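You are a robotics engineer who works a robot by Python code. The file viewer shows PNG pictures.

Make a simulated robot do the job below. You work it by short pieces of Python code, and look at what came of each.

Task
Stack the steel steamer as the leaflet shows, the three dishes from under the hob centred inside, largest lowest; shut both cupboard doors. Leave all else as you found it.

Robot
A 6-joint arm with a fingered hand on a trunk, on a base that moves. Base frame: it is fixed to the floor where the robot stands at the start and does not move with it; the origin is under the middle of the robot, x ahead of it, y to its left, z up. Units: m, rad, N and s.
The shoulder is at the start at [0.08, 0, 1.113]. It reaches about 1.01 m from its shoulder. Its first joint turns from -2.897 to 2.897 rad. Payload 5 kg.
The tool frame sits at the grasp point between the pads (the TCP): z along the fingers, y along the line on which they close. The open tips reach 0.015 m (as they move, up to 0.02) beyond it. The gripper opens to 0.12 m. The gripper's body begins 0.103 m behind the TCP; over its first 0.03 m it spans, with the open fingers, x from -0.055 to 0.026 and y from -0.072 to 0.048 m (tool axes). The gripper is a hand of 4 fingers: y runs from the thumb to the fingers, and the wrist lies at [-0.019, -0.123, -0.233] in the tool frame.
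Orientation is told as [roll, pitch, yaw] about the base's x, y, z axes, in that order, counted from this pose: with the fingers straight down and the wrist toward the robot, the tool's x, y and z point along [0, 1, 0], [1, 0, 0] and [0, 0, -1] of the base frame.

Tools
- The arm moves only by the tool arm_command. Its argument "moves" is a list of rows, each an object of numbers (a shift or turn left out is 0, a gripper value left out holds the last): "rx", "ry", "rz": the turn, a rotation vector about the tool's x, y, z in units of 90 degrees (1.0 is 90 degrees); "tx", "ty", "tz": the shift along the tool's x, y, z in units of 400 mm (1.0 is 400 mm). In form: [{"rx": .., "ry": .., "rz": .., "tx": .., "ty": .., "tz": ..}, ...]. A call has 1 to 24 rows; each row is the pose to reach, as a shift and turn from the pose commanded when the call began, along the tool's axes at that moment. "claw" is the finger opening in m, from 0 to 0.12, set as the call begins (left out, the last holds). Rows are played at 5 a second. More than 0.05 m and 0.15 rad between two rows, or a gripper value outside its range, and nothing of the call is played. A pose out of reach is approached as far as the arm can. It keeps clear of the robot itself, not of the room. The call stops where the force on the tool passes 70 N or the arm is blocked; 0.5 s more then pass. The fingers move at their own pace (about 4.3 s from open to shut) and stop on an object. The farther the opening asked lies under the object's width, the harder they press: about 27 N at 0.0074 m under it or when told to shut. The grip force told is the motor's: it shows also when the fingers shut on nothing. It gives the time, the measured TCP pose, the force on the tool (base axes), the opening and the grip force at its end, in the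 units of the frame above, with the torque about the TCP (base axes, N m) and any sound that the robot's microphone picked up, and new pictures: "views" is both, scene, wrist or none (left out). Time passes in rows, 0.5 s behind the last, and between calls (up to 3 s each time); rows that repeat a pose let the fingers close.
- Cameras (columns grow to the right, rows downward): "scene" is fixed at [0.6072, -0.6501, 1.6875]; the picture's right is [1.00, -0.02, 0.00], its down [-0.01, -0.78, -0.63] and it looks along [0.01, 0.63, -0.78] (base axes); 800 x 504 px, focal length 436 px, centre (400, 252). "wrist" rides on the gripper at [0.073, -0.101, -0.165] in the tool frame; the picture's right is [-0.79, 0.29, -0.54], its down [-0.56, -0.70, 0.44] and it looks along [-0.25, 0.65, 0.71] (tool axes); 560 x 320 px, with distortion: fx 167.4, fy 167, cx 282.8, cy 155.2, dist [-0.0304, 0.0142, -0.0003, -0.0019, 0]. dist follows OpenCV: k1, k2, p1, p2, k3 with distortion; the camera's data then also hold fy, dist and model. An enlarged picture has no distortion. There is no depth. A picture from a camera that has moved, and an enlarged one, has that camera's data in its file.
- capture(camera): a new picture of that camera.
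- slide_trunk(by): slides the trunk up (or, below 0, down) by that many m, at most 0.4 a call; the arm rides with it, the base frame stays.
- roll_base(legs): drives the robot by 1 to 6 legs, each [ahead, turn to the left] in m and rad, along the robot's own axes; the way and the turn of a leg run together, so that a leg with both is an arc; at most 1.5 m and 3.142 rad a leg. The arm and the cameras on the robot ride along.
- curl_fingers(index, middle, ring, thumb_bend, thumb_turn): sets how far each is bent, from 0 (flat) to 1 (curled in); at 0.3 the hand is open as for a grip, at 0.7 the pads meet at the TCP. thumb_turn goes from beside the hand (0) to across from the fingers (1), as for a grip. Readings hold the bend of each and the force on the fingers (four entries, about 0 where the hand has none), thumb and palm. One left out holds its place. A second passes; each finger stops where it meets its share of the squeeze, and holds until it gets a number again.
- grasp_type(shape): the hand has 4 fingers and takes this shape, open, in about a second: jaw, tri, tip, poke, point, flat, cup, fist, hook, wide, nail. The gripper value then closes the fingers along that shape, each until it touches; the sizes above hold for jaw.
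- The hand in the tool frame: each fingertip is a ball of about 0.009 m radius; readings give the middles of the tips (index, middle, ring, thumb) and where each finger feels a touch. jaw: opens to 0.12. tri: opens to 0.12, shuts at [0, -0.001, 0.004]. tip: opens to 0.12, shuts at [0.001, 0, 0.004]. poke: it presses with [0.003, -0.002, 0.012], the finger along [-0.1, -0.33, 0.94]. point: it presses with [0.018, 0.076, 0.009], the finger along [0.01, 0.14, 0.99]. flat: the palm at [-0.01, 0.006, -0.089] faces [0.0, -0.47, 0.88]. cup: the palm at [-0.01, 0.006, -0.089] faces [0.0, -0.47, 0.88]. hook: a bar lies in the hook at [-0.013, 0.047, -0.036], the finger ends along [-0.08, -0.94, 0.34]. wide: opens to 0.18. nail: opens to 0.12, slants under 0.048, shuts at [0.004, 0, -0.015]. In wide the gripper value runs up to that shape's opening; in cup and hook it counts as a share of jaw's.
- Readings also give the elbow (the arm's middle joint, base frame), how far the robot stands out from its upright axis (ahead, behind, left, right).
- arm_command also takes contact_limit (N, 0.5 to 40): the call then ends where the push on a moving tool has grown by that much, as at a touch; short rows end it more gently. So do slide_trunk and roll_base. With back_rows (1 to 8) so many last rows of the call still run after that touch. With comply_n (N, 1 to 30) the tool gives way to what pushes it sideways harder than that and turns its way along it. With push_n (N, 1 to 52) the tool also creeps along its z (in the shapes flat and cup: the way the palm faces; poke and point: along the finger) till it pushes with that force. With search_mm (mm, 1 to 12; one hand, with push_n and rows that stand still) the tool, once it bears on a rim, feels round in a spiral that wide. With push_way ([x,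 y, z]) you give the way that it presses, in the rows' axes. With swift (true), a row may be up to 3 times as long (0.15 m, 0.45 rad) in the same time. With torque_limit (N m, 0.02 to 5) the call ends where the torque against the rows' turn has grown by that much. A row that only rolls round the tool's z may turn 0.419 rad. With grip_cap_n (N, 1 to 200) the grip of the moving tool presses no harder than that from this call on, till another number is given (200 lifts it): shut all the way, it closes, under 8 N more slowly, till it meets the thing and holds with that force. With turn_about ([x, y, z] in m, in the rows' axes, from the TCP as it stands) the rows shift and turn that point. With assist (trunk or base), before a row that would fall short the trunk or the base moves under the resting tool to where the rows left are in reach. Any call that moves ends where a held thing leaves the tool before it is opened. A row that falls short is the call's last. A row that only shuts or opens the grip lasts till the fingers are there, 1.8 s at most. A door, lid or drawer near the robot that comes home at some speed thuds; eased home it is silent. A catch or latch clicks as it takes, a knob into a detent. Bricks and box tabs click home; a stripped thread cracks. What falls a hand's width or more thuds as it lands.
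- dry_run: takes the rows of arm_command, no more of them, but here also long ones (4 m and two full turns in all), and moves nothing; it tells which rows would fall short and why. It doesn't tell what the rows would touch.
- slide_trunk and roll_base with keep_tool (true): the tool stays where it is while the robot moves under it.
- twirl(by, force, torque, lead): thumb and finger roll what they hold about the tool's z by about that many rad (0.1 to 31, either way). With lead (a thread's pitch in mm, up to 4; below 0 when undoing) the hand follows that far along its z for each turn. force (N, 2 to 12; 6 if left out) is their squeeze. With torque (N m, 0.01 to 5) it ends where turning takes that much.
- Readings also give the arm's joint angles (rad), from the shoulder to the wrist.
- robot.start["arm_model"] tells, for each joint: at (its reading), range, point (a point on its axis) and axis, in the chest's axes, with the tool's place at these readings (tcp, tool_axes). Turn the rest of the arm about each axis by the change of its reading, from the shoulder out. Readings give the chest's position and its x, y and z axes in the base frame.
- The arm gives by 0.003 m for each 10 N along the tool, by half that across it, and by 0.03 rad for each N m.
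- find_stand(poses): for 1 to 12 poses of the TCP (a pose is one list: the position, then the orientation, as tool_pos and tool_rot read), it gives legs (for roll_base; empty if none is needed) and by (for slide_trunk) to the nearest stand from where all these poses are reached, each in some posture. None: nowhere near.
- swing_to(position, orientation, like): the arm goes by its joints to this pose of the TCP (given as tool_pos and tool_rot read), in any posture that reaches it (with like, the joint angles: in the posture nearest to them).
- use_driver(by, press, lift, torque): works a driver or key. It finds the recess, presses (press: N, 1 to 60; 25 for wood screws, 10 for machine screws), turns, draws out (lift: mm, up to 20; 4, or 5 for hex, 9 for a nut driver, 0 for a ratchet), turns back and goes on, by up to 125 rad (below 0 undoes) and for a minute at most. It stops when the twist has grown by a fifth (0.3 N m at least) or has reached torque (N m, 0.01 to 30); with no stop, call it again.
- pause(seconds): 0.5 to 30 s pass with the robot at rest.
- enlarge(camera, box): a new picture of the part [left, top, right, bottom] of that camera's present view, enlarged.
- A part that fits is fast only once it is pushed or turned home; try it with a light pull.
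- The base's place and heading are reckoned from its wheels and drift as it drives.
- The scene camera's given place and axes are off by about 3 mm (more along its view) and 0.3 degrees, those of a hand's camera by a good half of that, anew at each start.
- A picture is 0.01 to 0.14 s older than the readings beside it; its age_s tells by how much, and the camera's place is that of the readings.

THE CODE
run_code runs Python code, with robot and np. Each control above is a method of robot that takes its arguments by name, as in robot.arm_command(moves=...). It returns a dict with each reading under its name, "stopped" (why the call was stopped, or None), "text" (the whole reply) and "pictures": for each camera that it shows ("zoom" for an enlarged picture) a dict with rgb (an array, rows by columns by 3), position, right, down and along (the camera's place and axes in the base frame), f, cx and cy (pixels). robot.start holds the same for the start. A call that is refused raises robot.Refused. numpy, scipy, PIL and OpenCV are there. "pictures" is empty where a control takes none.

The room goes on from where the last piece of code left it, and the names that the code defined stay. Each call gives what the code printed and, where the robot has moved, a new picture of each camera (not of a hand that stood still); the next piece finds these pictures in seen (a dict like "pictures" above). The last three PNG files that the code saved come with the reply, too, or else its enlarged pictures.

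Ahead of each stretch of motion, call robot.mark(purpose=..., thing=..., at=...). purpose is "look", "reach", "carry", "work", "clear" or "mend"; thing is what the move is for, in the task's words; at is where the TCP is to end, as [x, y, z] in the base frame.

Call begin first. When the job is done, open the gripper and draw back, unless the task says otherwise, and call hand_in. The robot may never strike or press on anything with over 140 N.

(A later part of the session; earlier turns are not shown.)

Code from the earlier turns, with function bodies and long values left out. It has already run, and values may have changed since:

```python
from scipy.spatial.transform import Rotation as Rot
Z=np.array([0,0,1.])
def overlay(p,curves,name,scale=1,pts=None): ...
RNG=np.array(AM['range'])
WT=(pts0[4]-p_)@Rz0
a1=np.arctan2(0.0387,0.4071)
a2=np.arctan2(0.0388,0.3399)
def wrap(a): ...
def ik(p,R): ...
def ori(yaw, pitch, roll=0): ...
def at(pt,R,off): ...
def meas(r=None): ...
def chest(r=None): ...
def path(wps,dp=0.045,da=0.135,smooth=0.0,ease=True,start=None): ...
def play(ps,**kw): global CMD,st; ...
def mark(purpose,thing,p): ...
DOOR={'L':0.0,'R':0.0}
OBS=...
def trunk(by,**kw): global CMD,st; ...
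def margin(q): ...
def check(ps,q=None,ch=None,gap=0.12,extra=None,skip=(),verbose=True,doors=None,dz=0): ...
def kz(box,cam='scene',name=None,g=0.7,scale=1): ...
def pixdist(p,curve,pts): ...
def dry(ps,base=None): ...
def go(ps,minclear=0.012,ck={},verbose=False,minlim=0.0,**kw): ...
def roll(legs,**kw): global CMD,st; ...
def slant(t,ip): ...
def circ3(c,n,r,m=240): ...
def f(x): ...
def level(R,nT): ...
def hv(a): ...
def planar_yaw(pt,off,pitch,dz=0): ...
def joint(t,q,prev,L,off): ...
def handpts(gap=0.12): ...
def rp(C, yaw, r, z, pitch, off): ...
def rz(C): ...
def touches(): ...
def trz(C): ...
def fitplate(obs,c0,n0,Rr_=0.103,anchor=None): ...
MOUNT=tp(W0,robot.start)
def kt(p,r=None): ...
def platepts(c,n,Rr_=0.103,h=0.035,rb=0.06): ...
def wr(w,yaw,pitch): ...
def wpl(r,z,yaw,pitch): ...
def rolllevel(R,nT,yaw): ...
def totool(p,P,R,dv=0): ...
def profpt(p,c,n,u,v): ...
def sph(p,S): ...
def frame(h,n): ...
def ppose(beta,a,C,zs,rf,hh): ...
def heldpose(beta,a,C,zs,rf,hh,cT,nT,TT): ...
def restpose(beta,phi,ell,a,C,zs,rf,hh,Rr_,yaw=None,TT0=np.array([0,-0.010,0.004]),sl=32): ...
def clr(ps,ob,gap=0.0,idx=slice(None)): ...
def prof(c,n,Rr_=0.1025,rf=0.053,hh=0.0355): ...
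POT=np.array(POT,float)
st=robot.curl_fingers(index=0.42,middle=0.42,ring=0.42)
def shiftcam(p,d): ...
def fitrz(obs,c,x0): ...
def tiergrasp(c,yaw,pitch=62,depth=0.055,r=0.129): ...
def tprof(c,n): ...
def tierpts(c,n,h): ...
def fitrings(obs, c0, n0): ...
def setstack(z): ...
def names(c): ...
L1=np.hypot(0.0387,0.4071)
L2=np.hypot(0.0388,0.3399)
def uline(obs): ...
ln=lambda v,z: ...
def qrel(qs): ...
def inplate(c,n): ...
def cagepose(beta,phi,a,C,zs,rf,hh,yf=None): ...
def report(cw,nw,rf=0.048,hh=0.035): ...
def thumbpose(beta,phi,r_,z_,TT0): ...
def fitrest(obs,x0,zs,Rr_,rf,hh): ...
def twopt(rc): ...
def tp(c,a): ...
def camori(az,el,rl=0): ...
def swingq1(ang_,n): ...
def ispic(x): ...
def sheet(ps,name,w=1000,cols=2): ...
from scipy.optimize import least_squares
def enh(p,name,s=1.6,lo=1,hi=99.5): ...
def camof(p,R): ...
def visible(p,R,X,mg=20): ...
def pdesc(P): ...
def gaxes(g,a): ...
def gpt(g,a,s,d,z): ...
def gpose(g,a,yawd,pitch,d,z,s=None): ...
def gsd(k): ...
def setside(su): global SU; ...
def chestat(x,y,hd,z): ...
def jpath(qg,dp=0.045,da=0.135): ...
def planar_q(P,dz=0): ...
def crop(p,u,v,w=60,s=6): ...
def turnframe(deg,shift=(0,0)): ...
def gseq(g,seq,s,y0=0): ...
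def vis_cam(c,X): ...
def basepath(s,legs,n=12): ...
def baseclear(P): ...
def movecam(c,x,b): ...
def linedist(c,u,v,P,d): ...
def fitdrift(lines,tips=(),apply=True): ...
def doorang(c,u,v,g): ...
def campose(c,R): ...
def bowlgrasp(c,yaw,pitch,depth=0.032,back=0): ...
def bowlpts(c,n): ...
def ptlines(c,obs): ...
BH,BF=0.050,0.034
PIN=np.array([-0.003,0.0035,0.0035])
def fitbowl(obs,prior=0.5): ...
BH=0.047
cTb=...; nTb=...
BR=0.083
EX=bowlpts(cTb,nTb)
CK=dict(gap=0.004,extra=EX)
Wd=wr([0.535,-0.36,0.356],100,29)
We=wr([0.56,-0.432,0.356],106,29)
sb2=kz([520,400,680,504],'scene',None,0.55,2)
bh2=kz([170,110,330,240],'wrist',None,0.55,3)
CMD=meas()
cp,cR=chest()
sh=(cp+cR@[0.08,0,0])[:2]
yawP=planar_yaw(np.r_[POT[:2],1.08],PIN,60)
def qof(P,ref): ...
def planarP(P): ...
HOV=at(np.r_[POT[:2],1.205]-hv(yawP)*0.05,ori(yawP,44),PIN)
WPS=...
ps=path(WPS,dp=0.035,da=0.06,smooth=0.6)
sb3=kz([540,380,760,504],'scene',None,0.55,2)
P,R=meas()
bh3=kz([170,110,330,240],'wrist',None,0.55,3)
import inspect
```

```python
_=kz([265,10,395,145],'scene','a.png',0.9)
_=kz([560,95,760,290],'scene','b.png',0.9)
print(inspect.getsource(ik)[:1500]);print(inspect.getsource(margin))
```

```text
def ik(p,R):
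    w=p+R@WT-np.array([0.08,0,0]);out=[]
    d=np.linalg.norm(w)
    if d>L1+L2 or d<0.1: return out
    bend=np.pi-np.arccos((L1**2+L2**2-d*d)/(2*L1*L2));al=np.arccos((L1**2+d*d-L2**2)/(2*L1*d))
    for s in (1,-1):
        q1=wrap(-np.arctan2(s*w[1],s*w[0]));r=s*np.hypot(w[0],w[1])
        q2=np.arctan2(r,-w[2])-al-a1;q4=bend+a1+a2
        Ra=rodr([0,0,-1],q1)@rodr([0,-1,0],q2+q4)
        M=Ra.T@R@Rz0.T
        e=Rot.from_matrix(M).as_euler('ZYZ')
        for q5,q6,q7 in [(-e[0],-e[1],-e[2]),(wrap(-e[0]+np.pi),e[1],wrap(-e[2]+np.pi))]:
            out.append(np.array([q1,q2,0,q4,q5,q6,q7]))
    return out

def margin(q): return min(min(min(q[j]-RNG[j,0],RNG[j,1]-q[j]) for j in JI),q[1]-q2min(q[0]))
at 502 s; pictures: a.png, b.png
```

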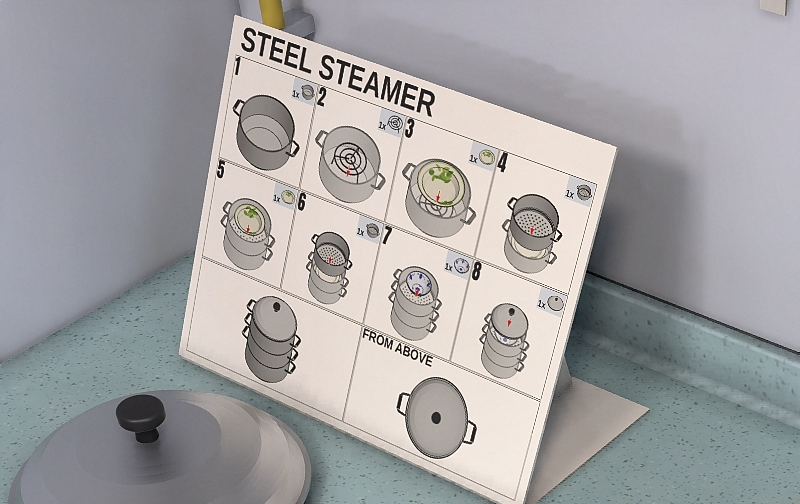

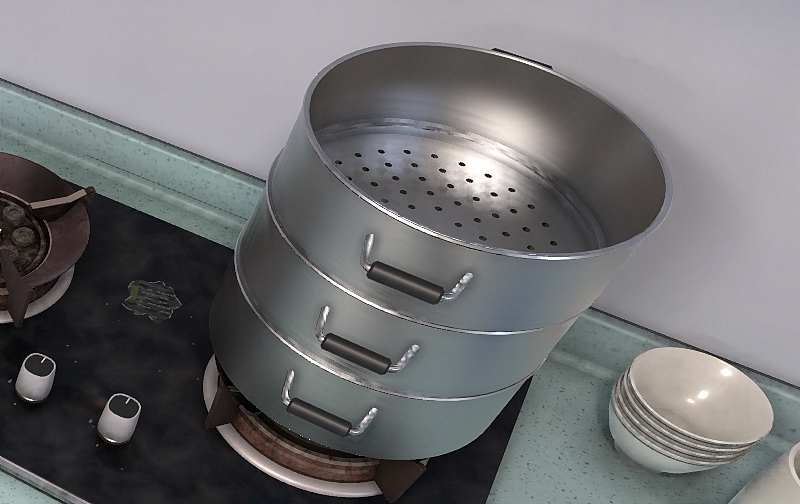

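```python
CMD=meas()
def tryw(WPS,sm=0.6,v=True):
    ps=path(WPS,dp=0.04,da=0.12,smooth=sm)
    o=check(ps,verbose=v,**CK);print(len(ps),dry(ps));return ps
HOV=at(np.array([*POT,1.215])-hv(yawP)*0.05,ori(yawP,44),PIN)
WPS=[wr([0.615,-0.435,0.768],111,30), wr([0.66,-0.405,0.80],116,30), wr([0.63,-0.335,0.85],115,30), wr([0.53,-0.29,0.905],110,30), planarP(wpl(0.275,0.97,yawP-2,30)), planarP(wpl(0.29,1.10,yawP-2,30)), planarP(wpl(0.35,1.22,yawP-1,32)), HOV]
ps=tryw(WPS)
```

```text
0 [ 0.489 -0.189  0.758] [ 0.42 -0.25  1.03 -1.09  1.3   0.68] lim 0.03 step 0.23 top 0.026 doorRr 0.044
1 [ 0.517 -0.179  0.782] [ 0.54 -0.21  1.12 -1.27  1.39  0.86] lim 0.07 step 0.18 top 0.017 doorRr 0.044
2 [ 0.517 -0.15   0.808] [ 0.45 -0.2   1.21 -1.25  1.31  0.94] lim 0.08 step 0.10 top 0.011 doorRr 0.051
3 [ 0.504 -0.119  0.831] [ 0.32 -0.21  1.3  -1.19  1.17  0.98] lim 0.07 step 0.14 top -0.001 doorRr 0.060
4 [ 0.483 -0.093  0.852] [ 0.18 -0.22  1.38 -1.13  1.01  0.99] lim 0.06 step 0.16 top 0.011 rail 0.076
5 [ 0.455 -0.073  0.872] [ 0.02 -0.24  1.47 -1.04  0.83  0.95] lim 0.04 step 0.18 top 0.030 rail 0.086
6 [ 0.426 -0.055  0.892] [-0.13 -0.25  1.54 -0.93  0.64  0.89] lim 0.03 step 0.18 top 0.050 rail 0.102
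7 [ 0.395 -0.044  0.915] [-0.28 -0.26  1.62 -0.78  0.46  0.76] lim 0.02 step 0.18 top 0.073 pot 0.102
8 [ 0.364 -0.037  0.939] [-0.43 -0.26  1.69 -0.52  0.3   0.52] lim 0.02 step 0.26 pot 0.077 top 0.097
9 [ 0.341 -0.03   0.969] [-0.53 -0.25  1.77 -0.14  0.17  0.14] lim 0.03 step 0.38 pot 0.057 top 0.127
10 [ 0.335 -0.025  1.008] [-0.55 -0.24  1.88 -0.    0.05  0.01] lim 0.04 step 0.14 pot 0.050 top 0.166
11 [ 0.334 -0.02   1.048] [-0.55 -0.23  1.99 -0.   -0.07  0.01] lim 0.05 step 0.12 pot 0.046 top 0.206
12 [ 0.331 -0.013  1.087] [-0.55 -0.2   2.08 -0.   -0.19  0.  ] lim 0.08 step 0.12 pot 0.039 top 0.245
13 [0.325 0.001 1.123] [-0.56 -0.13  2.13 -0.   -0.32  0.  ] lim 0.15 step 0.13 pot 0.030 top 0.281
14 [0.316 0.019 1.158] [-0.56 -0.05  2.17 -0.   -0.45  0.  ] lim 0.23 step 0.13 pot 0.035 hood 0.310
15 [0.307 0.041 1.189] [-0.57  0.05  2.17  0.   -0.57  0.  ] lim 0.33 step 0.12 pot 0.045 hood 0.274
16 [0.294 0.076 1.201] [-0.57  0.17  2.1  -0.   -0.64  0.  ] lim 0.45 step 0.11 pot 0.039 hood 0.257
17 [0.28  0.113 1.204] [-0.57  0.27  1.99 -0.   -0.67  0.  ] lim 0.55 step 0.11 pot 0.027 hood 0.252
18 [0.267 0.151 1.207] [-0.58  0.37  1.87 -0.   -0.68  0.  ] lim 0.65 step 0.12 pot 0.029 hood 0.248
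19 [0.253 0.188 1.209] [-0.58  0.47  1.74 -0.   -0.69  0.  ] lim 0.75 step 0.13 pot 0.037 hood 0.242
20 [0.24  0.226 1.212] [-0.58  0.57  1.59 -0.   -0.68  0.  ] lim 0.85 step 0.15 pot 0.055 wall 0.207
21 [0.229 0.255 1.214] [-0.58  0.66  1.46 -0.   -0.66  0.  ] lim 0.94 step 0.13 pot 0.063 wall 0.177
22 [0.224 0.27  1.215] [-0.58  0.7   1.39  0.   -0.64  0.  ] lim 0.98 step 0.07 pot 0.068 wall 0.162
23 every row is in reach
at 502 s; pictures: scene, wrist
```

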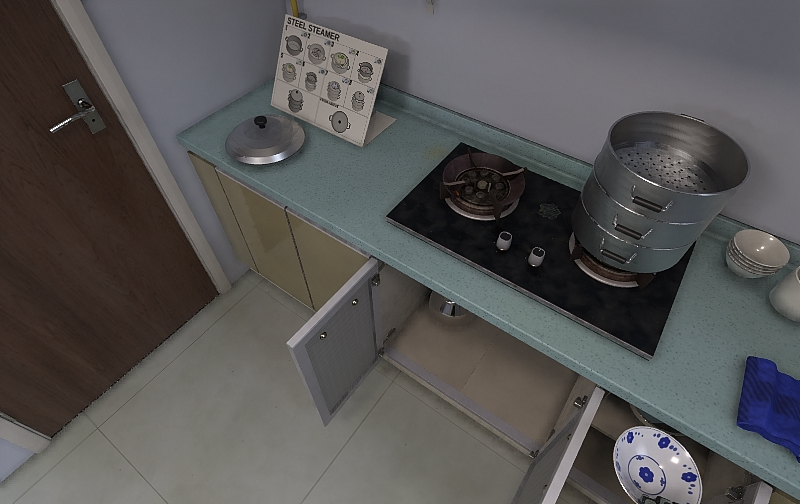

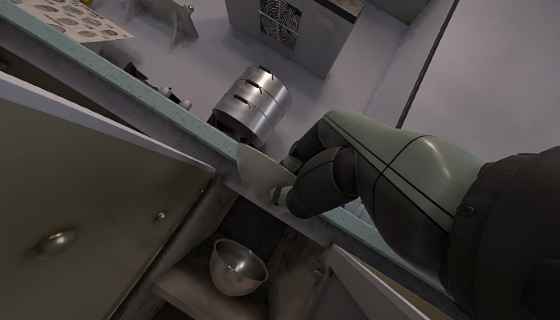

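```python
print(L1,L2,a1,a2,RNG)
# pinch point in the bowl's frame
Fb=frame(cTb-PIN,nTb);pb=Fb.T@(PIN-cTb);print(pb,Fb)
ZF=1.055
def pinat(beta,C=None,yaw=None,zs=ZF):
    c,Fw=ppose(beta,yawP if yaw is None else yaw,POT if C is None else C,zs,BF,BH);return c+Fw@pb
for beta in (30,22,15,10,5,0):
    s=''
    for pit in (45,52,58,64,70,74,78,82,86):
        p,R=at(pinat(beta),ori(yawP,pit),PIN);H=handpts(0.003);X=H[:,:3]@R.T+p
        s+=' %d:%.3f'%(pit,(OBS['pot'](X)-H[:,3]).min())
    print(beta,np.round(pinat(beta),3),s)
for pit in (52,64,78,90,95):
    p,R=at(pinat(0),ori(yawP,pit),PIN);w=p+R@WT;print(pit,np.hypot(*(w[:2]-sh)),w[2])
```

```text
0.4089353249598279 0.34210736618786797 0.094777823541518 0.11365924579131799 [[-2.8623  2.8623]
 [-1.1519  2.1642]
 [ 0.      0.    ]
 [ 0.0349  2.5656]
 [-2.8623  2.8623]
 [-2.0071  2.0071]
 [-3.002   3.002 ]]
[-0.0575  0.     -0.0198] [[-0.0962  0.9919 -0.0825]
 [ 0.4823  0.1189  0.8679]
 [ 0.8707  0.0437 -0.4899]]
30 [0.22  0.294 1.124]  45:0.006 52:0.015 58:0.022 64:0.027 70:0.034 74:0.038 78:0.043 82:0.047 86:0.051
22 [0.222 0.285 1.114]  45:-0.007 52:0.002 58:0.009 64:0.015 70:0.021 74:0.025 78:0.030 82:0.034 86:0.039
15 [0.224 0.279 1.105]  45:-0.015 52:-0.009 58:-0.001 64:0.005 70:0.011 74:0.015 78:0.019 82:0.024 86:0.028
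10 [0.226 0.275 1.098]  45:-0.018 52:-0.014 58:-0.009 64:-0.001 70:0.005 74:0.010 78:0.013 82:0.017 86:0.022
5 [0.227 0.272 1.09 ]  45:-0.017 52:-0.017 58:-0.013 64:-0.008 70:0.000 74:0.004 78:0.009 82:0.013 86:0.016
0 [0.227 0.269 1.082]  45:-0.021 52:-0.017 58:-0.019 64:-0.012 70:-0.005 74:-0.000 78:0.005 82:0.009 86:0.013
52 0.6123035365938738 1.1906889396925404
64 0.6402237137206866 1.2392958203458995
78 0.6846895437980444 1.2871913234980923
90 0.7310918867350599 1.3186394983184089
95 0.7521824770708114 1.3287564575873663
at 502 s; pictures: none, as the robot has not moved
```

```python
HOV=at(np.array([*POT,1.215])-hv(yawP)*0.04,ori(yawP,48),PIN)
WPS=[wr([0.615,-0.44,0.768],111,30), wr([0.665,-0.42,0.815],117,30), wr([0.635,-0.36,0.868],116,30), wr([0.53,-0.29,0.915],110,30), planarP(wpl(0.275,0.975,yawP-2,30)), planarP(wpl(0.285,1.11,yawP-2,30)), planarP(wpl(0.345,1.24,yawP-1,32)), HOV]
ps=tryw(WPS)
```

```text
0 [ 0.488 -0.193  0.758] [ 0.43 -0.26  1.04 -1.09  1.31  0.68] lim 0.02 step 0.24 top 0.030 doorRr 0.047
1 [ 0.515 -0.195  0.785] [ 0.6  -0.24  1.16 -1.31  1.44  0.88] lim 0.04 step 0.22 top 0.034 doorRr 0.052
2 [ 0.519 -0.176  0.819] [ 0.55 -0.25  1.29 -1.32  1.4   1.  ] lim 0.03 step 0.13 top 0.028 doorRr 0.073
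3 [ 0.508 -0.148  0.844] [ 0.42 -0.26  1.39 -1.27  1.26  1.05] lim 0.02 step 0.14 top 0.022 doorRr 0.081
4 [ 0.489 -0.12   0.864] [ 0.27 -0.27  1.47 -1.21  1.09  1.07] lim 0.01 step 0.17 top 0.027 doorRr 0.094
5 [ 0.464 -0.093  0.88 ] [ 0.1  -0.28  1.52 -1.12  0.89  1.03] lim 0.00 step 0.19 top 0.039 rail 0.102
6 [ 0.438 -0.067  0.896] [-0.06 -0.27  1.57 -1.01  0.71  0.97] lim 0.01 step 0.19 top 0.054 rail 0.107
7 [ 0.408 -0.048  0.914] [-0.22 -0.26  1.62 -0.89  0.52  0.87] lim 0.02 step 0.19 top 0.073 pot 0.114
8 [ 0.376 -0.039  0.936] [-0.37 -0.26  1.69 -0.68  0.34  0.68] lim 0.02 step 0.21 pot 0.086 top 0.095
9 [ 0.347 -0.033  0.962] [-0.5  -0.25  1.76 -0.29  0.19  0.3 ] lim 0.03 step 0.38 pot 0.064 top 0.121
10 [ 0.336 -0.028  1.   ] [-0.55 -0.25  1.87 -0.03  0.07  0.03] lim 0.03 step 0.26 pot 0.053 top 0.158
11 [ 0.335 -0.025  1.04 ] [-0.55 -0.24  1.98 -0.01 -0.04  0.01] lim 0.04 step 0.12 pot 0.050 top 0.198
12 [ 0.334 -0.021  1.079] [-0.55 -0.22  2.08 -0.   -0.16  0.  ] lim 0.06 step 0.12 pot 0.046 top 0.237
13 [ 0.33  -0.011  1.117] [-0.55 -0.17  2.15 -0.   -0.3   0.  ] lim 0.11 step 0.13 pot 0.038 top 0.275
14 [0.322 0.004 1.153] [-0.56 -0.09  2.2  -0.   -0.43  0.  ] lim 0.19 step 0.13 pot 0.049 top 0.311
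15 [0.315 0.021 1.189] [-0.56 -0.    2.22  0.   -0.56  0.  ] lim 0.28 step 0.13 pot 0.054 hood 0.279
16 [0.304 0.048 1.215] [-0.57  0.11  2.2   0.   -0.67  0.  ] lim 0.37 step 0.11 pot 0.064 hood 0.247
17 [0.29  0.085 1.218] [-0.57  0.22  2.1  -0.   -0.72  0.  ] lim 0.46 step 0.11 pot 0.049 hood 0.238
18 [0.277 0.122 1.218] [-0.58  0.32  1.99 -0.   -0.75  0.  ] lim 0.58 step 0.12 pot 0.037 hood 0.237
19 [0.264 0.16  1.217] [-0.58  0.42  1.86 -0.   -0.76  0.  ] lim 0.70 step 0.13 pot 0.037 hood 0.236
20 [0.25  0.197 1.217] [-0.58  0.52  1.71 -0.   -0.77  0.  ] lim 0.80 step 0.14 pot 0.045 hood 0.219
21 [0.237 0.235 1.216] [-0.58  0.63  1.56 -0.   -0.75  0.  ] lim 0.91 step 0.16 pot 0.062 wall 0.198
22 [0.226 0.265 1.215] [-0.58  0.71  1.41 -0.   -0.73  0.  ] lim 0.99 step 0.14 pot 0.065 wall 0.169
23 [0.221 0.28  1.215] [-0.58  0.76  1.33  0.   -0.71  0.  ] lim 1.04 step 0.08 pot 0.055 wall 0.154
24 every row is in reach
at 502 s; pictures: scene, wrist
```

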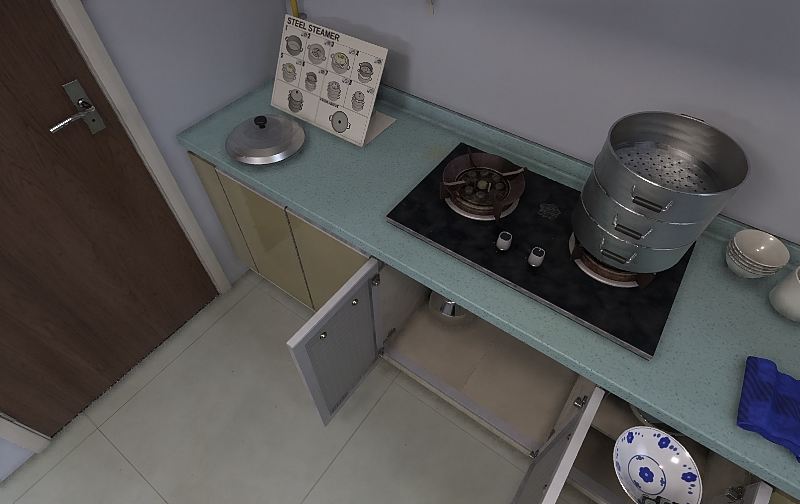

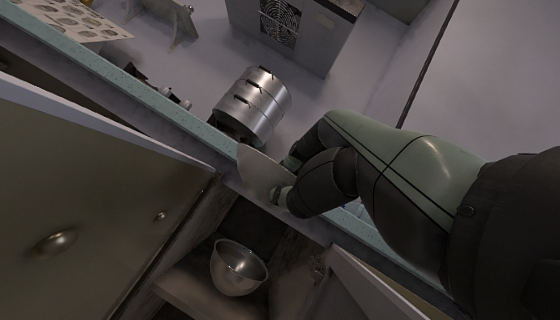

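```python
pz=kz([190,45,330,165],'wrist',None,0.8)
overlay(pz,[circ3([*POT,1.138],Z,0.131,90),circ3([*POT,1.055],Z,0.131,90),np.array([[u,-0.016,0.80] for u in np.linspace(0.2,0.45,10)])],'a.png')
```

```text
at 502 s; pictures: a.png
```

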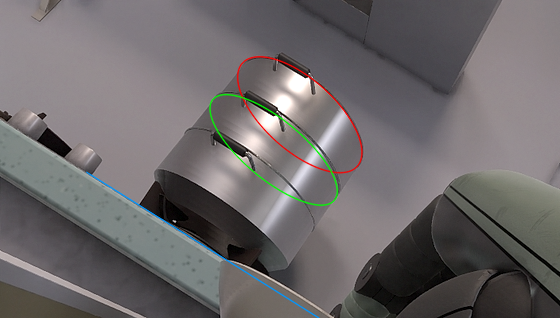

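```python
mark('carry','third (smallest) dish',pinat(0))
go(ps,ck=CK,minlim=-0.005)
_=kz([540,10,790,220],'scene','a.png',0.9)
_=kz([130,60,410,260],'wrist','b.png',0.8)
```

```text
rows 24 clear 0.022 lim 0.00 step 0.38 every row is in reach
t 509.4 stop: None | p [0.2245 0.2805 1.2169] err mm [3.7 0.5 1.6] deg [-0.12  0.19  0.14] F [ 0.1 -1.3 -2.8] T [-0.15 -0.02 -0.02] gap 0.0028 grip 26.8 ff [15.8, 4.8, 2.3, 0.0, 23.5, 0.0] q [-0.576, 0.759, 0.0, 1.342, 0.016, -0.723, -0.01] chest z 1.4383
   > touch: [[0.0109, 0.0062, 0.0026], [-0.0138, 0.0037, 0.0009], [-0.037, 0.0112, -0.0037], [0.0002, -0.0002, 0.0051]]
   > joints allow a turn about the tool's z of: [1.92, -1.745]
at 509 s; pictures: scene, wrist, a.png, b.png
```

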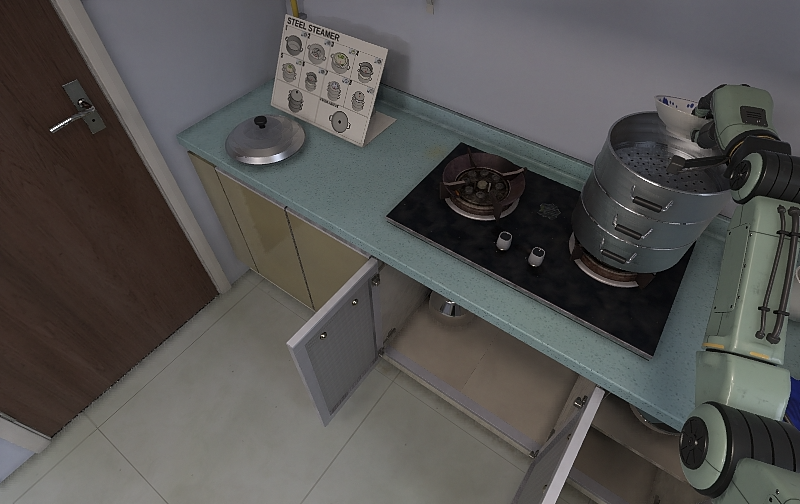

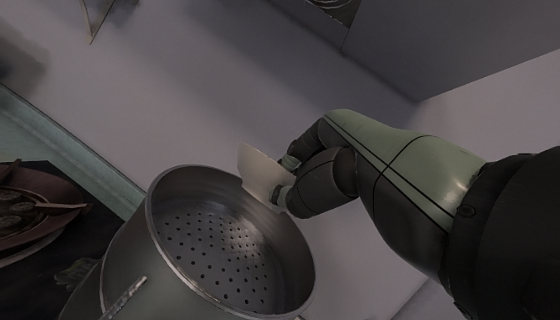

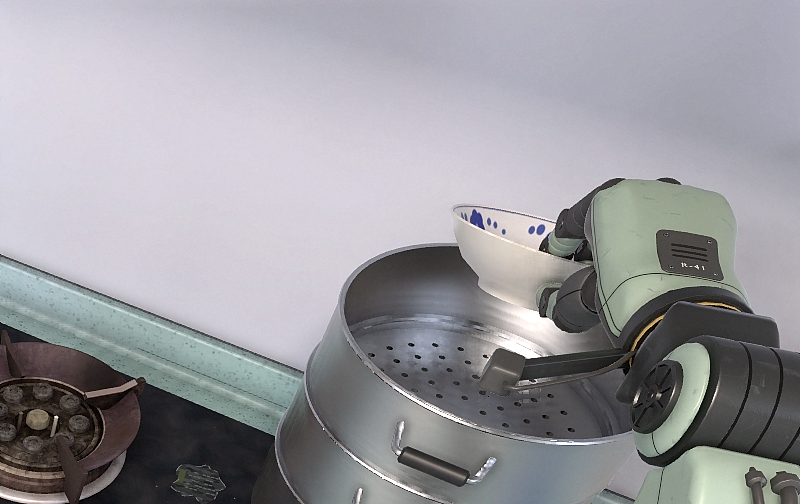

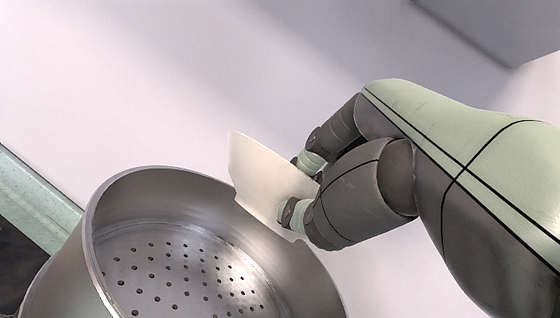

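```python
pA=kz([125,150,335,320],'wrist',None,0.7,scale=2)
pB=kz([215,125,315,225],'wrist',None,0.7,scale=2)
pS=kz([640,80,740,160],'scene',None,0.9)
print(pA['rgb'].shape,pB['rgb'].shape,pS['rgb'].shape)
p,R=meas();cW=p+R@cTb;nW=R@nTb
def bowlrings(c,n): return [circ3(c,n,BR,90),circ3(c-n*0.033,n,0.0545,90),circ3(c-n*BH,n,BF,90)]
overlay(pA,[circ3([*POT,1.138],Z,0.1277,120),circ3([*POT,1.138],Z,0.132,120)],'a.png')
overlay(pB,bowlrings(cW,nW),'b.png')
overlay(pS,bowlrings(cW+[0.001,0.004,0],nW),'c.png')
print(BH,cW,nW,pA['position'],p+R@MOUNT['position'])
```

```text
(636, 1120, 3) (636, 1120, 3) (504, 800, 3)
0.047 [0.2146 0.3459 1.2166] [-0.0134  0.3293  0.9441] [0.2113 0.0804 1.2729] [0.2115 0.0821 1.2699]
at 509 s; pictures: a.png, b.png, c.png
```

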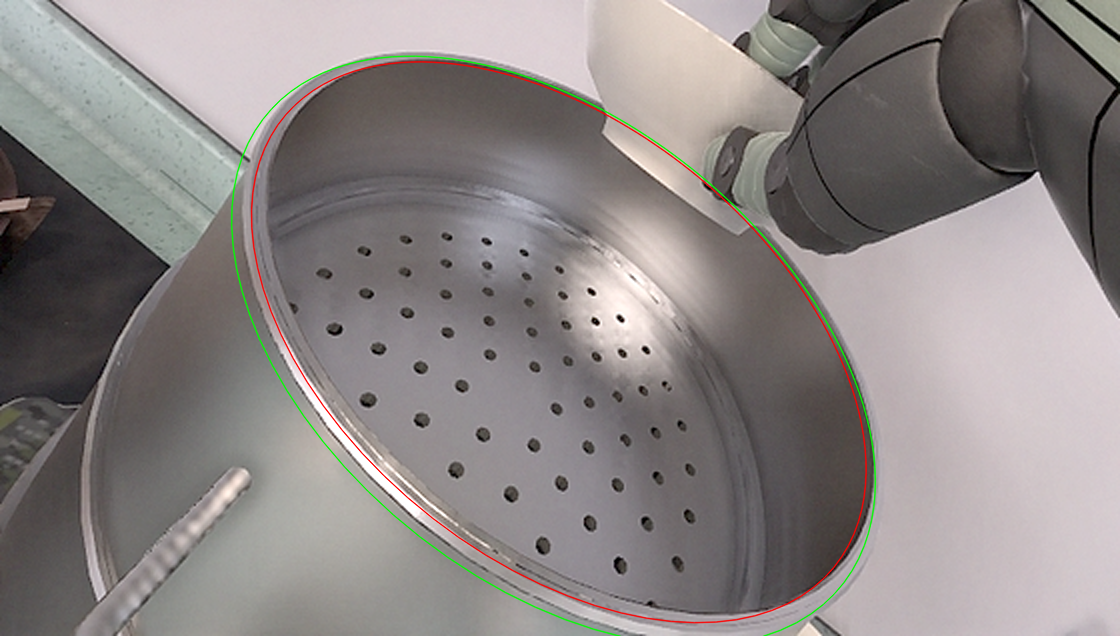

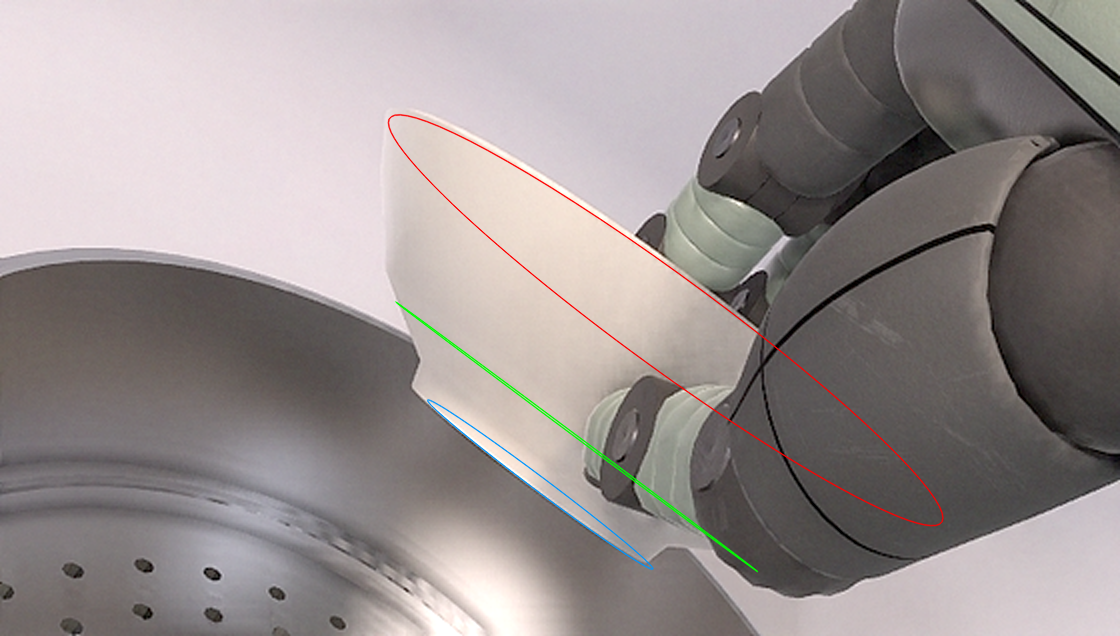

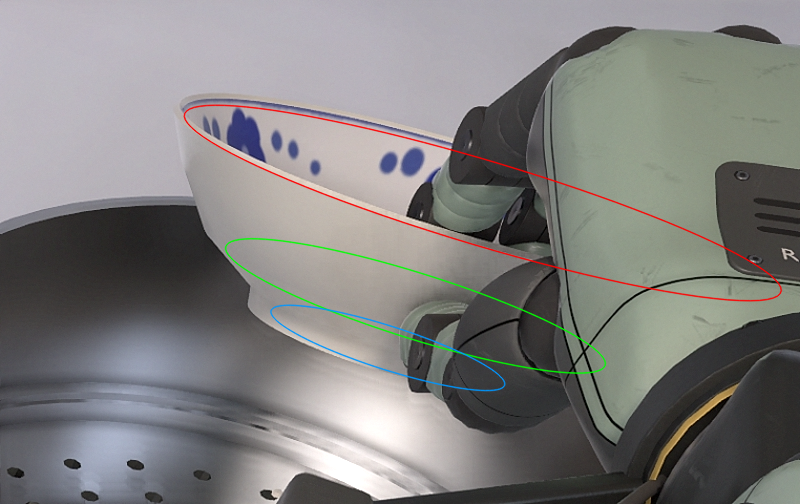

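```python
r=robot.capture(camera='wrist');print([k for k in r.keys()]);print(r.get('tool_pos'),st['tool_pos'])
print(MOUNT)
```

```text
['stopped', 'text', 'taken', 'pictures']
None [1.1945, 0.0173, 1.2169]
{'position': array([ 0.0721, -0.1026, -0.1631]), 'right': array([-0.7882,  0.2879, -0.5439]), 'down': array([-0.5601, -0.7018,  0.4402]), 'along': array([-0.2549,  0.6516,  0.7144]), 'f': 167.4, 'cx': 282.8, 'cy': 155.2, 'fy': 167.0, 'dist': array([-0.0304,  0.0142, -0.0003, -0.0019,  0.    ]), 'model': 'radial', 'age_s': 0.043, 'rgb': array([[[ 84,  74,  55],
        [ 84,  72,  55],
        [ 85,  74,  57],
        ...,
        [130, 118, 114],
        [128, 117, 113],
        [129, 117, 114]],

       [[ 84,  73,  55],
        [ 85,  74,  57],
        [ 84,  74,  57],
        ...,
        [128, 116, 112],
        [130, 118, 114],
        [128, 116, 113]],

       [[ 85,  74,  56],
        [ 85,  74,  57],
        [ 83,  72,  56],
        ...,
        [129, 117, 113],
        [129, 117, 112],
        [131, 118, 114]],

       ...,

       [[ 44,  43,  42],
        [ 45,  44,  43],
        [ 44,  42,  41],
        ...,
        [ 16,  15,  14],
        [ 18,  17,  16],
        [ 18,  17,  16]],

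       [[ 45,  43,  43],
        [ 45,  44,  43],
        [ 45,  43,  42],
        ...,
        [ 18,  16,  15],
        [ 17,  16,  14],
        [ 17,  15,  14]],

       [[ 44,  43,  43],
        [ 45,  44,  43],
        [ 45,  43,  42],
        ...,
        [ 19,  17,  16],
        [ 17,  15,  13],
        [ 18,  16,  14]]], shape=(320, 560, 3), dtype=uint8)}
at 509 s; pictures: none, as the robot has not moved
```

```python
def poseofcam(c):
    A=np.stack([c['right'],c['down'],c['along']],1);M=np.stack([MOUNT['right'],MOUNT['down'],MOUNT['along']],1)
    u,_,vt=np.linalg.svd(A@M.T);R=u@vt;return np.array(c['position'])-R@MOUNT['position'],R
Pn=poseofcam(pA);print(pdesc(Pn),pdesc(meas()),pdesc(CMD))
t=robot.dry_run(moves=[{}])['text'];print(t)
inner=[(268,200),(273,160),(295,115),(330,83),(380,64),(430,60),(500,70),(570,98),(790,265),(835,340),(866,420),(872,480),(860,545),(830,585),(780,607),(720,613),(650,605),(560,572),(480,522),(400,450),(330,365),(285,280)]
outer=[(243,195),(248,150),(275,103),(320,72),(375,54),(430,51),(500,62),(570,92),(800,268),(843,340),(873,420),(881,480),(872,545),(845,595)]
def f(x): return np.r_[pixdist(pA,circ3([x[0],x[1],x[2]],Z,0.1277,360),inner),pixdist(pA,circ3([x[0],x[1],x[2]],Z,x[3],360),outer)]
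s=least_squares(f,[*POT,1.138,0.132]);print(s.x,np.round(s.fun*1000,1))
overlay(pA,[circ3(s.x[:3],Z,0.1277,120),circ3(s.x[:3],Z,s.x[3],120)],'a.png',pts=np.array([[s.x[0],s.x[1],1.055]]))
```

```text
(array([0.2236, 0.2789, 1.2203]), 'yaw 107.9 pitch 42.1', 'x', array([-0.95, -0.3 ,  0.  ])) (array([0.2245, 0.2805, 1.2169]), 'yaw 107.7 pitch 41.9', 'x', array([-0.95, -0.3 ,  0.  ])) (array([0.2208, 0.28  , 1.2153]), 'yaw 107.3 pitch 42.0', 'x', array([-0.95, -0.3 ,  0.  ]))
every row is in reach
fingertips at the last pose, as now bent (base frame): [[1.189, 0.032, 1.222], [1.211, 0.022, 1.222], [1.231, 0.016, 1.23], [1.191, 0.015, 1.212]]
[0.2123 0.3261 1.1398 0.1337] [-0.   0.2  0.3  0.6  0.4  0.1 -0.3 -2.7 -0.1 -1.4 -0.4  0.1  2.1  2.7  1.3  0.2 -0.1 -0.6 -1.3 -2.1 -1.9 -1.1 -0.4  0.9  1.2  0.3  0.6  0.8  1.1
 -1.8  1.  -0.7 -1.4 -1.5 -0.9  0.2]
at 509 s; pictures: scene, wrist, a.png
```

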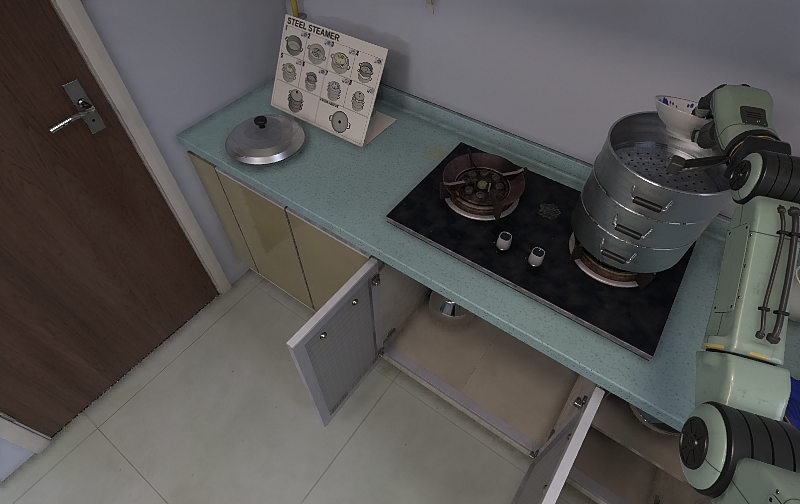

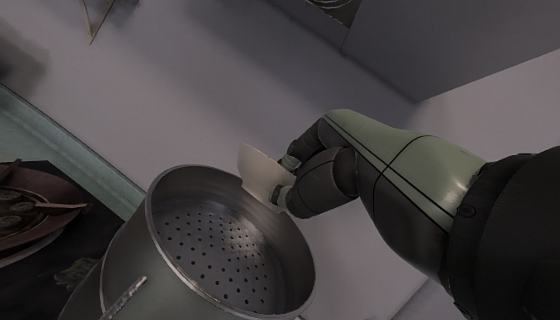

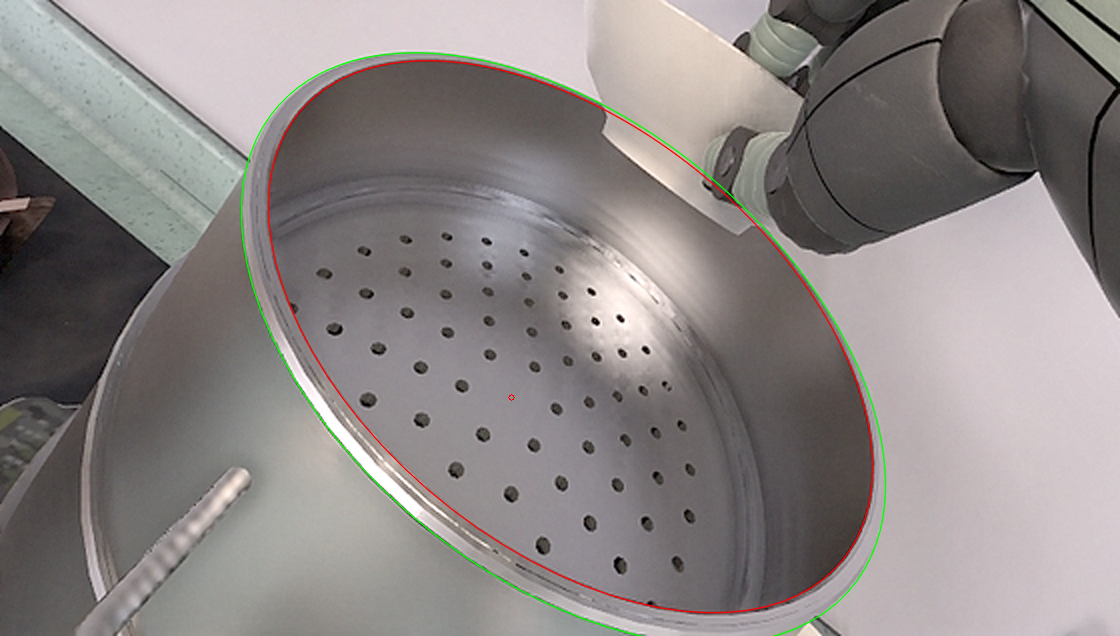

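```python
POT=np.array([0.2118,0.3262]);setstack(1.139)
p,R=meas();cS=totool(pS,p,R);cWr=kt(pB)
rimS=[(180,103),(190,96),(215,93),(260,97),(330,108),(400,123),(450,138),(250,166),(320,193),(400,220),(480,245)]
footS=[(248,308),(262,323),(300,341),(350,360),(400,375)]
rimW=[(388,111),(400,107),(430,113),(500,148),(570,190),(640,237),(720,294),(755,325)]
footW=[(411,387),(460,430),(530,482),(600,531),(648,562)]
def f(x):
    n=Rot.from_rotvec(x[3:6]).apply(nTb);c=x[:3];cs=dict(cS);cs['position']=cS['position']+x[8:11]
    return np.r_[pixdist(cs,circ3(c,n,BR,360),rimS),pixdist(cs,circ3(c-n*x[6],n,x[7],360),footS),pixdist(cWr,circ3(c,n,BR,360),rimW),pixdist(cWr,circ3(c-n*x[6],n,x[7],360),footW),0.1*x[3:6]@nTb,0.15*x[8:11]]
s=least_squares(f,[*cTb,0,0,0,BH,0.037,0,0,0]);x=s.x;print(x,np.round(s.fun*1000,1))
n=Rot.from_rotvec(x[3:6]).apply(nTb);c=x[:3];print(c,n,cTb,nTb)
Fb=frame(c-PIN,n);print(Fb.T@(PIN-c),[np.round(Fb.T@(np.array(t_)-c),4) for t_ in touches()])
cs=dict(cS);cs['position']=cS['position']+x[8:11]
overlay(cWr,[circ3(c,n,BR,90),circ3(c-n*x[6],n,x[7],90)],'b.png');overlay(cs,[circ3(c,n,BR,90),circ3(c-n*x[6],n,x[7],90)],'c.png')
```

```text
[-0.0103  0.049   0.0449 -0.0175 -0.0081 -0.0114  0.0481  0.0392 -0.0014 -0.004   0.0002] [-0.6  0.4  0.6  0.2  0.1  0.1 -0.7  0.7  0.1 -0.2  0.1 -0.2  0.5 -0.1 -0.3 -0.3  0.1  0.5 -0.2 -0.2 -0.3 -0.2 -0.2  0.4  0.5  0.3 -0.  -0.2 -0.2
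 -0.  -0.2 -0.6  0. ]
[-0.0103  0.049   0.0449] [-0.0686  0.86   -0.5056] [-0.0102  0.0484  0.0438] [-0.0825  0.8679 -0.4899]
[-0.0591  0.     -0.0187] [array([-0.0599,  0.014 , -0.0169]), array([-0.0601, -0.0108, -0.0165]), array([-0.058 , -0.0333, -0.0061]), array([-0.0599,  0.0029, -0.0229])]
at 509 s; pictures: b.png, c.png
```

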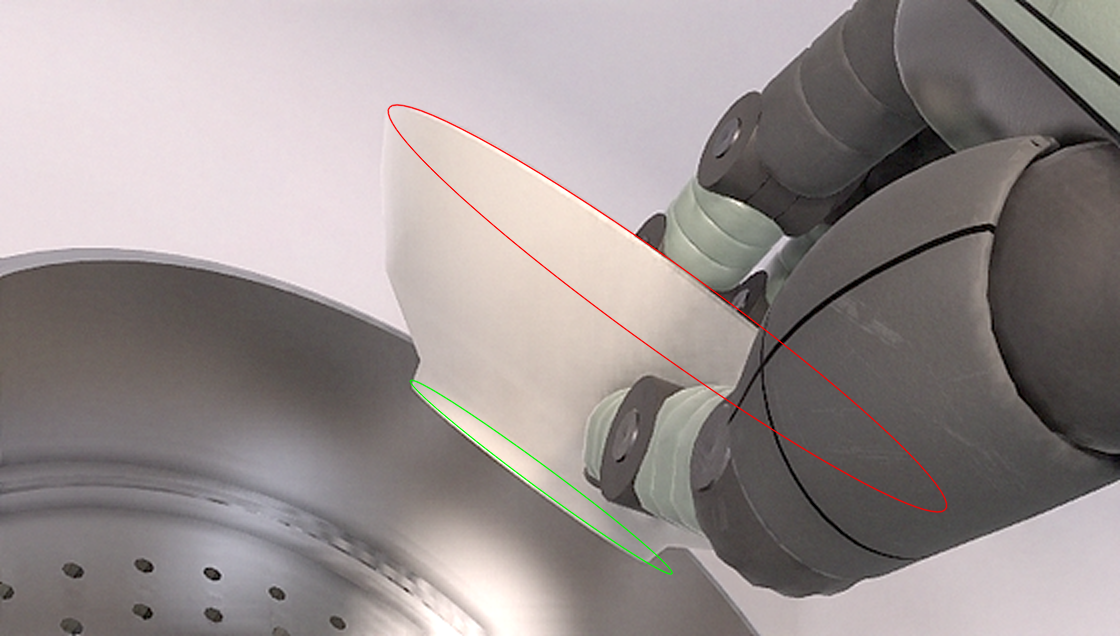

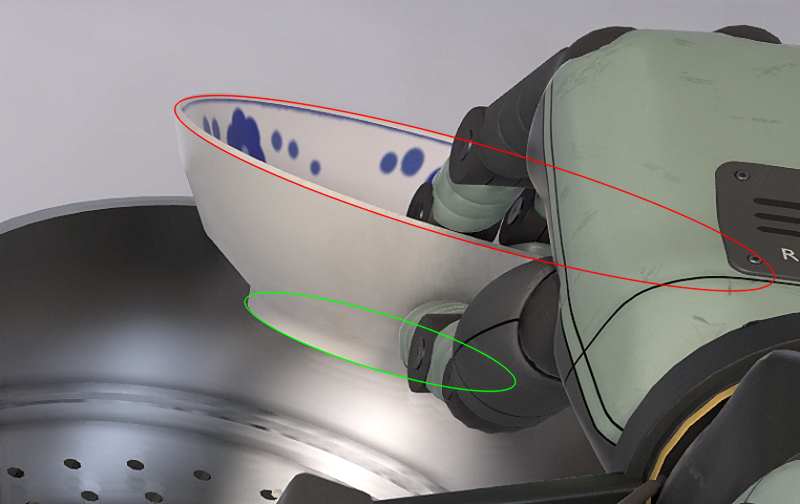

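```python
cTb,nTb=c,n;BF=0.039;BH=0.048;ZF=1.056
pb=np.array([-0.0591,0,-0.0187]);PB=np.array([-0.008,0.0035,0.0035])
yawP=planar_yaw(pinat(0),PB,80);print(yawP)
def bp(beta,pit,dz=0,dr=0): return at(pinat(beta,zs=ZF)+Z*dz+hv(yawP)*dr,ori(yawP,pit),PB)
W=[bp(28,58,0.03),bp(28,58.5),bp(20,65),bp(12,71),bp(6,77)]
for P in W[:2]:
    X=bowlpts(cTb,nTb)[:,:3]@P[1].T+P[0];i=X[:,2].argmin();print(X[i],np.hypot(*(X[:,:2]-POT).T).max(),np.hypot(*(X[i,:2]-POT)))
ps1=path(W[:1],dp=0.025,da=0.08);ps2=path(W[1:],dp=0.007,da=0.04,start=W[0],ease=False,smooth=0.5)
ps=ps1+ps2
o=check(ps,gap=0.003);print(dry(ps))
```

```text
107.4967468445242
[0.1991 0.3632 1.0864] 0.10030519362503072 0.03913170604442241
[0.1993 0.3626 1.0558] 0.09988425336202933 0.03850511716260829
0 [0.22  0.281 1.205] [-0.58  0.77  1.31  0.   -0.73 -0.  ] lim 1.05 step 0.03 pot 0.069 hood 0.184
1 [0.218 0.284 1.186] [-0.59  0.79  1.26  0.   -0.76 -0.  ] lim 1.07 step 0.05 pot 0.057 hood 0.189
2 [0.216 0.286 1.167] [-0.59  0.81  1.2   0.   -0.78 -0.  ] lim 1.09 step 0.06 pot 0.045 hood 0.194
3 [0.216 0.287 1.159] [-0.59  0.82  1.17  0.   -0.79 -0.  ] lim 1.10 step 0.03 pot 0.041 hood 0.197
4 [0.216 0.287 1.153] [-0.59  0.82  1.16  0.   -0.77 -0.  ] lim 1.10 step 0.01 pot 0.036 hood 0.203
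5 [0.216 0.287 1.146] [-0.59  0.81  1.15  0.   -0.76 -0.  ] lim 1.09 step 0.01 pot 0.031 hood 0.209
6 [0.216 0.287 1.139] [-0.59  0.81  1.14  0.   -0.75 -0.  ] lim 1.09 step 0.01 pot 0.027 hood 0.215
7 [0.216 0.287 1.133] [-0.59  0.8   1.13  0.   -0.74 -0.  ] lim 1.08 step 0.01 pot 0.023 hood 0.221
8 [0.216 0.285 1.127] [-0.59  0.81  1.12  0.   -0.76 -0.  ] lim 1.09 step 0.02 pot 0.020 hood 0.221
9 [0.217 0.282 1.123] [-0.59  0.82  1.11  0.   -0.8  -0.  ] lim 1.08 step 0.04 pot 0.017 hood 0.216
10 [0.218 0.279 1.12 ] [-0.59  0.83  1.1   0.   -0.84 -0.  ] lim 1.07 step 0.04 pot 0.015 hood 0.212
11 [0.219 0.277 1.116] [-0.59  0.84  1.09  0.   -0.87 -0.  ] lim 1.06 step 0.04 pot 0.013 hood 0.208
12 [0.22  0.274 1.112] [-0.59  0.86  1.07  0.   -0.91 -0.  ] lim 1.04 step 0.03 pot 0.011 hood 0.204
13 [0.221 0.272 1.108] [-0.59  0.87  1.05  0.   -0.94 -0.  ] lim 1.02 step 0.03 pot 0.009 hood 0.201
14 [0.221 0.27  1.105] [-0.59  0.89  1.03  0.   -0.97 -0.  ] lim 0.99 step 0.03 pot 0.008 hood 0.197
15 [0.222 0.268 1.101] [-0.59  0.91  1.    0.   -1.   -0.  ] lim 0.96 step 0.03 pot 0.008 hood 0.194
16 [0.222 0.267 1.098] [-0.59  0.93  0.96  0.   -1.02 -0.  ] lim 0.92 step 0.04 pot 0.007 hood 0.191
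every row is in reach
at 509 s; pictures: scene, wrist
```

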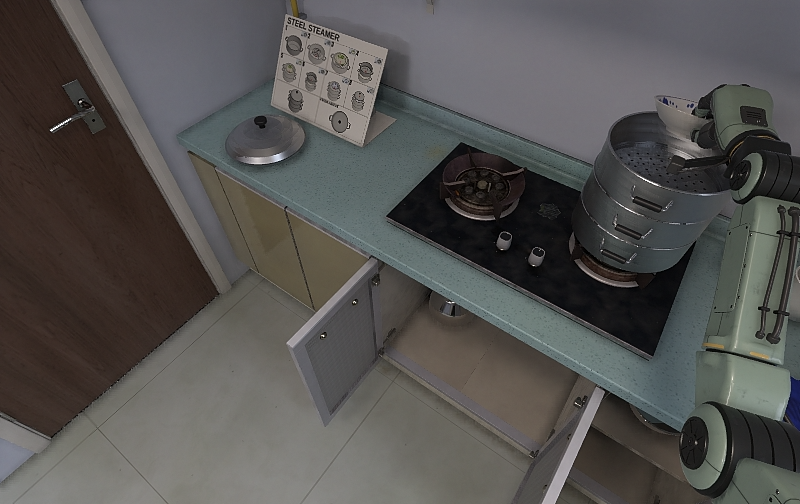

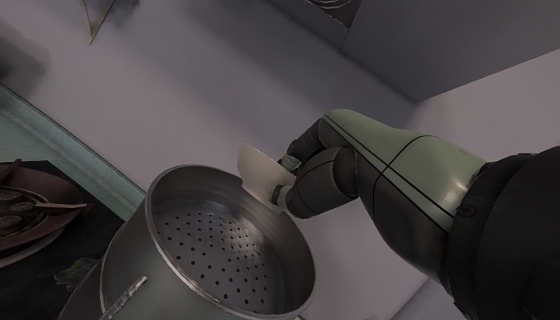

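```python
mark('carry','third (smallest) dish',bp(0,81)[0])
play(ps1)
play(ps2[:8],contact_limit=9)
_=kz([600,70,790,220],'scene','a.png',0.9)
_=kz([130,60,410,300],'wrist','b.png',0.7,scale=2)
```

```text
t 510.7 stop: None | p [0.2206 0.2868 1.1609] err mm [ 4.8 -0.1  1.9] deg [0.2  0.42 0.03] F [-0.2 -0.5 -2.6] T [-0.11 -0.01  0.  ] gap 0.0028 grip 27.5 ff [16.7, 5.0, 2.8, 0.0, 24.3, 0.0] q [-0.581, 0.813, 0.0, 1.187, 0.009, -0.791, -0.003] chest z 1.4383
   > touch: [[0.0105, 0.0062, 0.003], [-0.0142, 0.0034, 0.0003], [-0.0373, 0.0119, -0.0031], [-0.0004, 0.0008, 0.0044]]
   > joints allow a turn about the tool's z of: [1.396, -1.222]
t 513.0 stop: None | p [0.2212 0.2755 1.1201] err mm [ 2.2 -1.1  3.9] deg [ 0.2   0.28 -0.2 ] F [0.9 0.5 0.3] T [0.01 0.02 0.02] gap 0.0022 grip 27.1 ff [15.0, 4.2, 2.3, 0.0, 20.5, 0.0] q [-0.583, 0.834, 0.0, 1.112, 0.002, -0.88, 0.002] chest z 1.4383
   > touch: [[0.0105, 0.0041, 0.0039], [-0.0154, 0.0032, 0.0028], [-0.0378, 0.01, -0.0023], [0.001, 0.0, 0.0043]]
   > joints allow a turn about the tool's z of: [1.222, -1.047]
at 513 s; pictures: scene, wrist, a.png, b.png
```

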